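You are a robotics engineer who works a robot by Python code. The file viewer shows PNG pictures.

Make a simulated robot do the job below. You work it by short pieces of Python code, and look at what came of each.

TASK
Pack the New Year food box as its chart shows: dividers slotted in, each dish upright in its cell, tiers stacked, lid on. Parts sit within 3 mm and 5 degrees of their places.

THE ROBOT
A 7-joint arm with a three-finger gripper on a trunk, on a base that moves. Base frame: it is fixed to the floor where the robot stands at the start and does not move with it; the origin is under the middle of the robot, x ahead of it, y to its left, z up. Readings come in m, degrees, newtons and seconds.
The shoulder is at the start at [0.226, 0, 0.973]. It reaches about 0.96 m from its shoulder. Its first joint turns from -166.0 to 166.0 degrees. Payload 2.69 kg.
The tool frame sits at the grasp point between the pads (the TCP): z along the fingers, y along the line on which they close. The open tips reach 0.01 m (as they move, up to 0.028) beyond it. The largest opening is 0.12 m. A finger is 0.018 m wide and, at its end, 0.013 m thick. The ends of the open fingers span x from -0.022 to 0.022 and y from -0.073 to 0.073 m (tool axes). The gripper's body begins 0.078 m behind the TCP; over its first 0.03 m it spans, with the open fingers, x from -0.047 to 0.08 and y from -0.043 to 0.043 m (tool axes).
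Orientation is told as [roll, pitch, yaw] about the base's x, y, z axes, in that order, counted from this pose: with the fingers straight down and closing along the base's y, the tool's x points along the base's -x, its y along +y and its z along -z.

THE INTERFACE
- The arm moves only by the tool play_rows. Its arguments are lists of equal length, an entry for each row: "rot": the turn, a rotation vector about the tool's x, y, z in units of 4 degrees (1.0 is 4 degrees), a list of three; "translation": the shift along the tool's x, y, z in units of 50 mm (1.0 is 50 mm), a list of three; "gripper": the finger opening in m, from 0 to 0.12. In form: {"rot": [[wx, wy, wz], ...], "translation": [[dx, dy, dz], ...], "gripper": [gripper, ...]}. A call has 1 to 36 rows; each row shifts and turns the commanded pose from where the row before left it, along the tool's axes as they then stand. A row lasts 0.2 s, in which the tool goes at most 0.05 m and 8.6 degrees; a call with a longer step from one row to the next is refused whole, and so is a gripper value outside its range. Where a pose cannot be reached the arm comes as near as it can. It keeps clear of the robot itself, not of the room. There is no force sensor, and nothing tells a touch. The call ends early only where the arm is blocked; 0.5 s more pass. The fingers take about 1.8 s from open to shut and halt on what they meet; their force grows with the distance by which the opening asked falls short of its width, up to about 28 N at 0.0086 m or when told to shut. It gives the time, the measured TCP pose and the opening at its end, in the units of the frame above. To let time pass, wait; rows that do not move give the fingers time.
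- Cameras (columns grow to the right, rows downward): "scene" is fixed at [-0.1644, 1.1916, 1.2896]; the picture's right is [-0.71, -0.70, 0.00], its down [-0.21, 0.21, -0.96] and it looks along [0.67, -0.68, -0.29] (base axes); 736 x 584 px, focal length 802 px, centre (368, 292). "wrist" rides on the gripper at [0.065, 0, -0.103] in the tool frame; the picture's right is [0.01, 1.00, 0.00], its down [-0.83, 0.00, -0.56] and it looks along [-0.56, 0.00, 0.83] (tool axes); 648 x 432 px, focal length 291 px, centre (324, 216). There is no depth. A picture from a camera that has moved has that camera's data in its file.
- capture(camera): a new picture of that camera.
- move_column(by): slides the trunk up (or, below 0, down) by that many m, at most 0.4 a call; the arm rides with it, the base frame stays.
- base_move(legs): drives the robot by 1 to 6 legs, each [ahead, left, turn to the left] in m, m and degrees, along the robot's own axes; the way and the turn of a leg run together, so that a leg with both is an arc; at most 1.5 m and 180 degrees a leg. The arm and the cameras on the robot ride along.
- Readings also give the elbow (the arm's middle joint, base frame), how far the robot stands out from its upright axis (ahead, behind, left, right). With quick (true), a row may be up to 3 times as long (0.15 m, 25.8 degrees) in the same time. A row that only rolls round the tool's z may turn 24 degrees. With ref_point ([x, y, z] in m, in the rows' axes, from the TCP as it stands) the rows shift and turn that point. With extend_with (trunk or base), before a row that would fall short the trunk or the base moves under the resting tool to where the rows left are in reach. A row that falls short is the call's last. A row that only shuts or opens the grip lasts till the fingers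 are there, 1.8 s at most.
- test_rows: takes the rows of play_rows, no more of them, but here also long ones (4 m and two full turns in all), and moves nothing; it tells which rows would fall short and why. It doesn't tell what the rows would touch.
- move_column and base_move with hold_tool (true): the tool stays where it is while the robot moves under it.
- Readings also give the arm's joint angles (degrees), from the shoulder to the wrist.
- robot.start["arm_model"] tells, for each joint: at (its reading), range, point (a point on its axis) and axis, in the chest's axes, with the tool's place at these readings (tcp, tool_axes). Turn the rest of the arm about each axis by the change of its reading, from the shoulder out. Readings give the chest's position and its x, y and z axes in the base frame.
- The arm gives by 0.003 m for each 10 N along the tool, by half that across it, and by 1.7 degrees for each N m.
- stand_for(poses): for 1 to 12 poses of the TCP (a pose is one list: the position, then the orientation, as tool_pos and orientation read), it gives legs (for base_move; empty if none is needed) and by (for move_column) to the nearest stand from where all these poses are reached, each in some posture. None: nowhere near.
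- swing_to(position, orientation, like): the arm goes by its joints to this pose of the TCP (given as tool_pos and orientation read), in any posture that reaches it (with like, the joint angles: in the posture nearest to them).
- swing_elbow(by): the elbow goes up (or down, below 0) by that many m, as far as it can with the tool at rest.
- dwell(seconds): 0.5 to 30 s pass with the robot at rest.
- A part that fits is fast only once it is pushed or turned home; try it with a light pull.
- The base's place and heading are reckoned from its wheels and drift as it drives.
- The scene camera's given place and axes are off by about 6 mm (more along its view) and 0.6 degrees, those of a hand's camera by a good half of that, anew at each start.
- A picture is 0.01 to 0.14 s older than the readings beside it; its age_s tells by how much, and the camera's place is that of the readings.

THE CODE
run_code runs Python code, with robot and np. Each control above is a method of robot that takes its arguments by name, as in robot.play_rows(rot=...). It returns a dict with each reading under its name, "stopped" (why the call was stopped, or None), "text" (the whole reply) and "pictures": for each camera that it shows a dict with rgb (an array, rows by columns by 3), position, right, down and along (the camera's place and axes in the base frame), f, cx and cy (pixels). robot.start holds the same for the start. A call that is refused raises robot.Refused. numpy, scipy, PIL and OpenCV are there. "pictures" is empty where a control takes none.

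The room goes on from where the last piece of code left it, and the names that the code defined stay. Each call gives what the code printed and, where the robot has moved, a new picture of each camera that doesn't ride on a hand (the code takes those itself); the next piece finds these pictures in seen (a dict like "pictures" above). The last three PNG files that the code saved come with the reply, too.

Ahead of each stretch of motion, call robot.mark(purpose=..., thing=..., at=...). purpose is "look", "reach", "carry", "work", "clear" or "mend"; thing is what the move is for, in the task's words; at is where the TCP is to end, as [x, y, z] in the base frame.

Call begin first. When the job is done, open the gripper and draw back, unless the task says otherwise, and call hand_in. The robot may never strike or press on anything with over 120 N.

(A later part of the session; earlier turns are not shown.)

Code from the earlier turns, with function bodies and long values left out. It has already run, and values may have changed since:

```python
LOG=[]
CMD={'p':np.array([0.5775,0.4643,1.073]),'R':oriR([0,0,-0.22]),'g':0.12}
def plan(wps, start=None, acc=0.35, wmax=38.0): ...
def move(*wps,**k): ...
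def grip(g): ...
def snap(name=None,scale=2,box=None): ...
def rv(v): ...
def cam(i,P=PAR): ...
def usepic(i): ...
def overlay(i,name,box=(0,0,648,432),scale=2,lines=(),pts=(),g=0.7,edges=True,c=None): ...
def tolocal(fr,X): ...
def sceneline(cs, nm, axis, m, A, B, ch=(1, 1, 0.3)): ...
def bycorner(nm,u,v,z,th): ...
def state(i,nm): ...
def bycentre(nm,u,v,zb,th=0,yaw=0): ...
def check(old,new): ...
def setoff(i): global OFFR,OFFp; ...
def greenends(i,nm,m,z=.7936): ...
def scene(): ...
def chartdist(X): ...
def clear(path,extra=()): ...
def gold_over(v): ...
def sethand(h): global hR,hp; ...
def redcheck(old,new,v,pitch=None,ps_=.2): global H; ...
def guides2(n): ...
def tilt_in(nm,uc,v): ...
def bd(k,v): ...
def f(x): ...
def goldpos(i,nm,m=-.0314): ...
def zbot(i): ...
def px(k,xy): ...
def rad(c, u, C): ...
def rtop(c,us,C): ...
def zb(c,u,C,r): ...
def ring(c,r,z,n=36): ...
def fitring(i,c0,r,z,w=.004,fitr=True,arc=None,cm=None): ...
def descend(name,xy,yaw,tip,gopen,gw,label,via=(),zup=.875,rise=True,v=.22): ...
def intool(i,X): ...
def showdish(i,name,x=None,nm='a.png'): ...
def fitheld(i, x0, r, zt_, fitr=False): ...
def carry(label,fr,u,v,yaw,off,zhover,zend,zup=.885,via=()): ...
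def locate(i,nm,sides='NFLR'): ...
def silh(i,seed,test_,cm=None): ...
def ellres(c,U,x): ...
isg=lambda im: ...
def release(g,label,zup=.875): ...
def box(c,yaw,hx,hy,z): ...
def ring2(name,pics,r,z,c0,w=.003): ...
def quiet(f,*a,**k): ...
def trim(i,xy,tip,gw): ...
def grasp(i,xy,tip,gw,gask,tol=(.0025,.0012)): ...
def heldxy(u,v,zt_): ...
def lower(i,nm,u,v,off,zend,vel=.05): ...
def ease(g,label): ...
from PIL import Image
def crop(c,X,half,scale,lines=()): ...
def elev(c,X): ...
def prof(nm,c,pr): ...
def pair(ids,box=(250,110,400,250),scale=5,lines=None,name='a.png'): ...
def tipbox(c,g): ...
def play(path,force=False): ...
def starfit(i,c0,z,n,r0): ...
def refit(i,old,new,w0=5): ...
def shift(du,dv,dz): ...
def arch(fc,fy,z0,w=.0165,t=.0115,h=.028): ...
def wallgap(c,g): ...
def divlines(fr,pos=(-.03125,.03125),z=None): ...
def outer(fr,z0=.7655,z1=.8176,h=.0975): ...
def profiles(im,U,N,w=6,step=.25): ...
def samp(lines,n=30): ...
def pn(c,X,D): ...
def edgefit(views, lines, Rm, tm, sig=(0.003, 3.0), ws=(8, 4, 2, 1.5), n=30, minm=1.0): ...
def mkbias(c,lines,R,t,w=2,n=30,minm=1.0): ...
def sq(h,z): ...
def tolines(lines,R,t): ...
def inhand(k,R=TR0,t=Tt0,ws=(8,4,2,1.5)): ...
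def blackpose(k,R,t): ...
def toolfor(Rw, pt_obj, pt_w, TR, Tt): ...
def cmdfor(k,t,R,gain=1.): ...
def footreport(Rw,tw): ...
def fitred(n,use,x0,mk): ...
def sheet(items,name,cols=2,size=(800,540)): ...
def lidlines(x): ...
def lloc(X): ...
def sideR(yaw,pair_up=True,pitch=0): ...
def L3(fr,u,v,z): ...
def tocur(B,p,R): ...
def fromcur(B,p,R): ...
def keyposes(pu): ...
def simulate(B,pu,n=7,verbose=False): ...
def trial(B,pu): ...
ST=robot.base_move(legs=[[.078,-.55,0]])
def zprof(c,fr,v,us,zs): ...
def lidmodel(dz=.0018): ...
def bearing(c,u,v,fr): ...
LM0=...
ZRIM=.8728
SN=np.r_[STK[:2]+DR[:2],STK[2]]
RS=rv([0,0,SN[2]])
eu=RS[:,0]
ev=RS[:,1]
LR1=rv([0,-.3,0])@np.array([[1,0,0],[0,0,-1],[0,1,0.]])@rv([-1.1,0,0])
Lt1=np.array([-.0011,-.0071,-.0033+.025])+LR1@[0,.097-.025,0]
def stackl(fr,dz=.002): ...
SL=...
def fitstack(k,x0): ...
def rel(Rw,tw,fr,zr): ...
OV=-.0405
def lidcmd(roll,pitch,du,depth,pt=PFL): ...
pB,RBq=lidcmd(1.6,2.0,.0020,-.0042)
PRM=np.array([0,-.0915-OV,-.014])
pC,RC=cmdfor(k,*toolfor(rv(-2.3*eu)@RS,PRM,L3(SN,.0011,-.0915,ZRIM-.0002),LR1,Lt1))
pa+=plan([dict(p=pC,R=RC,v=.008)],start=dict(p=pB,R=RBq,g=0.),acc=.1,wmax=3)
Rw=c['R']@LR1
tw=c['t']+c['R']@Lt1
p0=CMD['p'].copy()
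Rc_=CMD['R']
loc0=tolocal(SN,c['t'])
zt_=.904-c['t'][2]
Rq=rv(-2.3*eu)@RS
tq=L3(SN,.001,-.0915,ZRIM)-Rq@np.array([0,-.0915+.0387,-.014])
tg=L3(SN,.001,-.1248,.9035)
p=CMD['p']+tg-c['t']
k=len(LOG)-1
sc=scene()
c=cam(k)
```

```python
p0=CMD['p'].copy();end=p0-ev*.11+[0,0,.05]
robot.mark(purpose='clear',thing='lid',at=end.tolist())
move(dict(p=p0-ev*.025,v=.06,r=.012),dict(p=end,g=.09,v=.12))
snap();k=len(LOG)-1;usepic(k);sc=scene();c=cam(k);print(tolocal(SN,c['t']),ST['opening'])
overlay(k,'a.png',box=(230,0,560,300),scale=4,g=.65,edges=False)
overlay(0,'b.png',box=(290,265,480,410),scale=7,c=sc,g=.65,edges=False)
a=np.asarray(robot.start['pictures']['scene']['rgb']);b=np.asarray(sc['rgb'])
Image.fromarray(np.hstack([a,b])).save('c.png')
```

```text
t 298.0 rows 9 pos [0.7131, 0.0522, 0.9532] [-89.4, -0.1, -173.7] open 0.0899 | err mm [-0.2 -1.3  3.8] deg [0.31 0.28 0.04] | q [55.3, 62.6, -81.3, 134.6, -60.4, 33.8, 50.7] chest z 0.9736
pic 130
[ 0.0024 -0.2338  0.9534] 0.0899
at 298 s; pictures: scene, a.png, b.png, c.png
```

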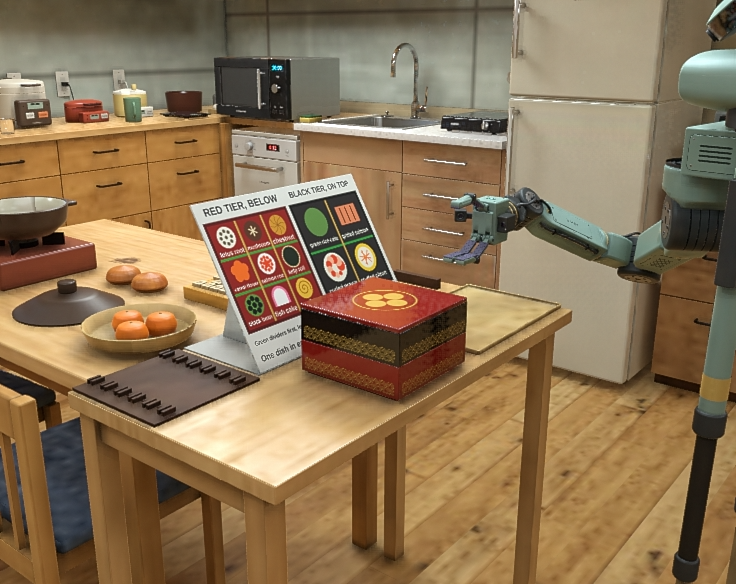

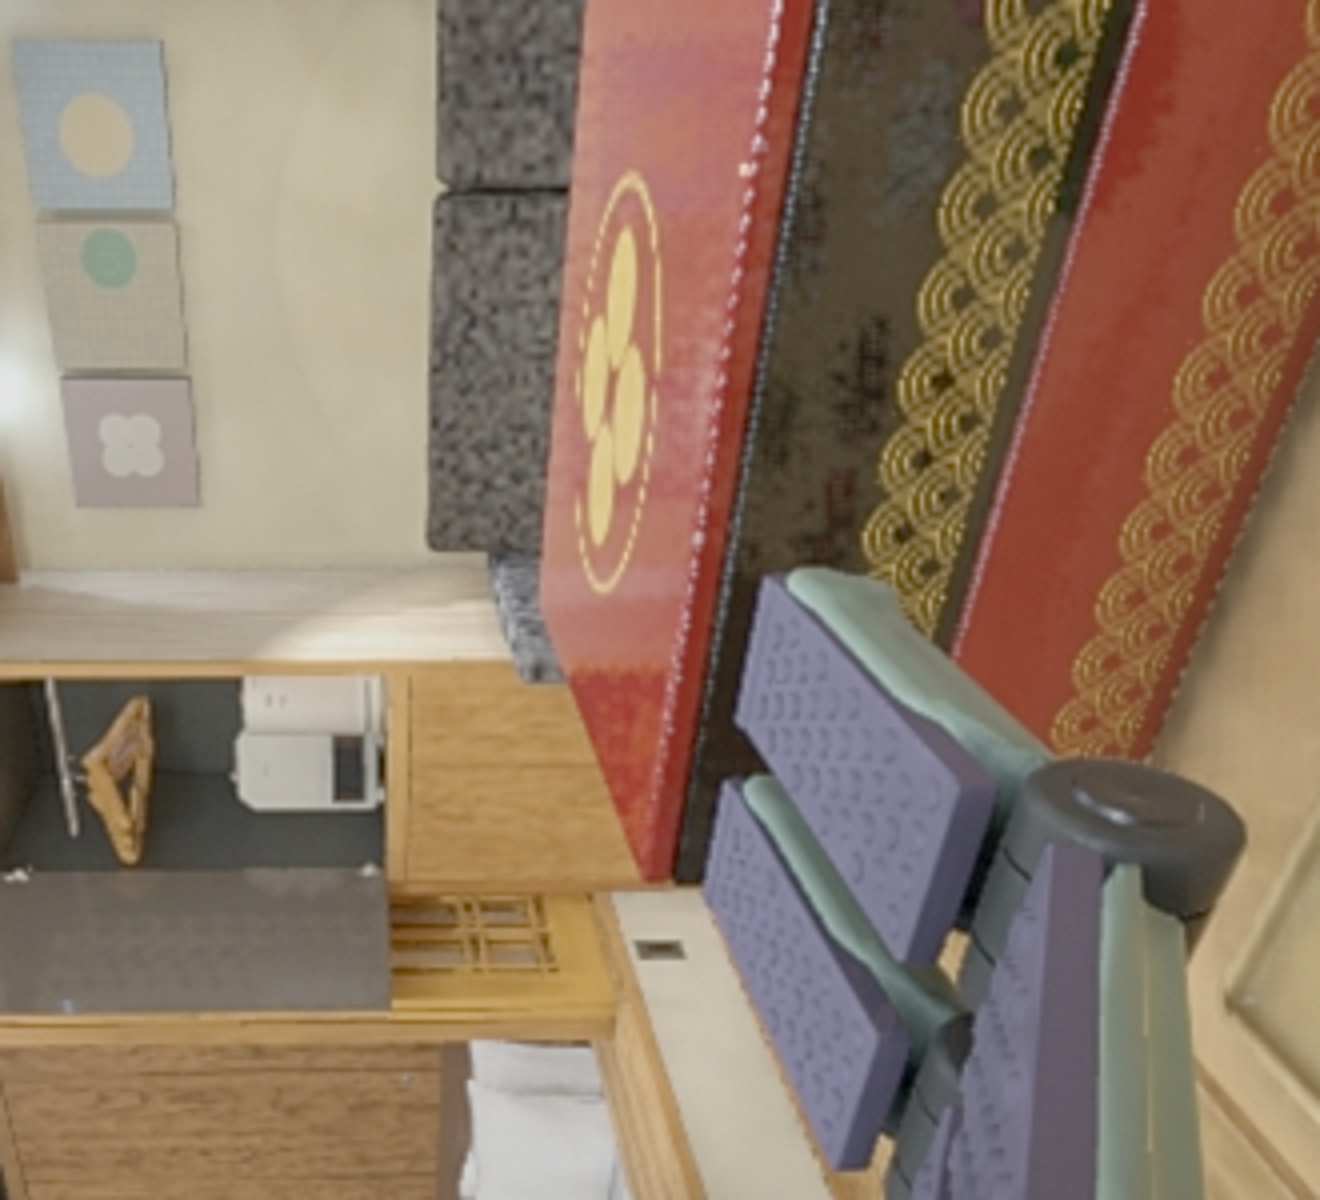

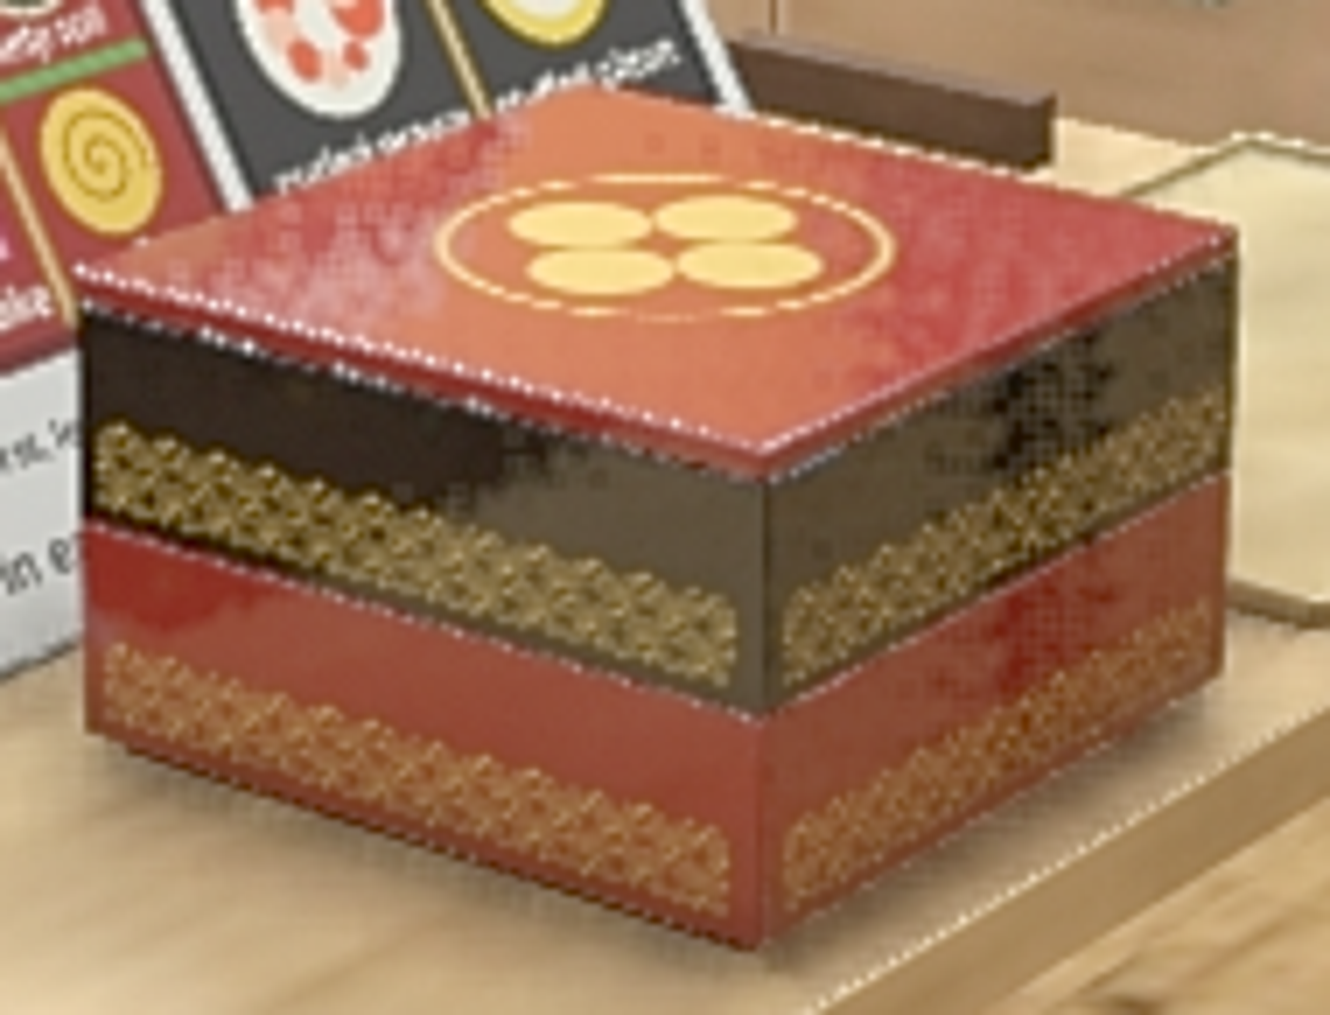

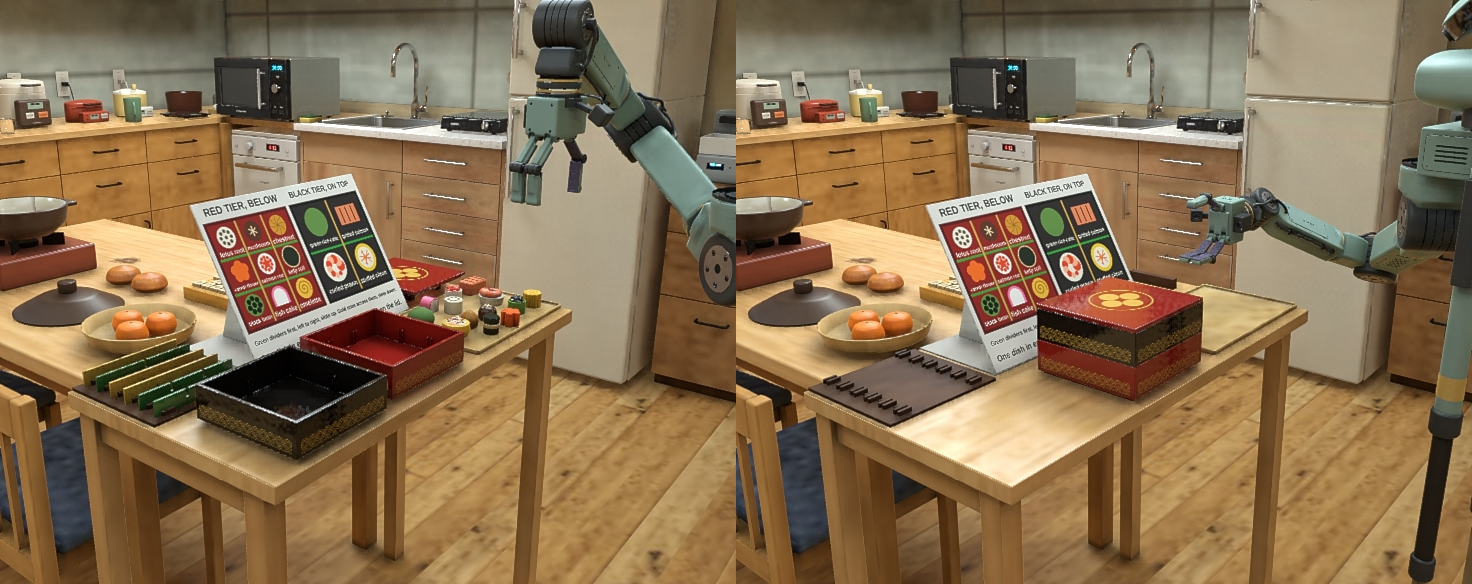

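Request:
hand_in()

```text
Handed in.
```

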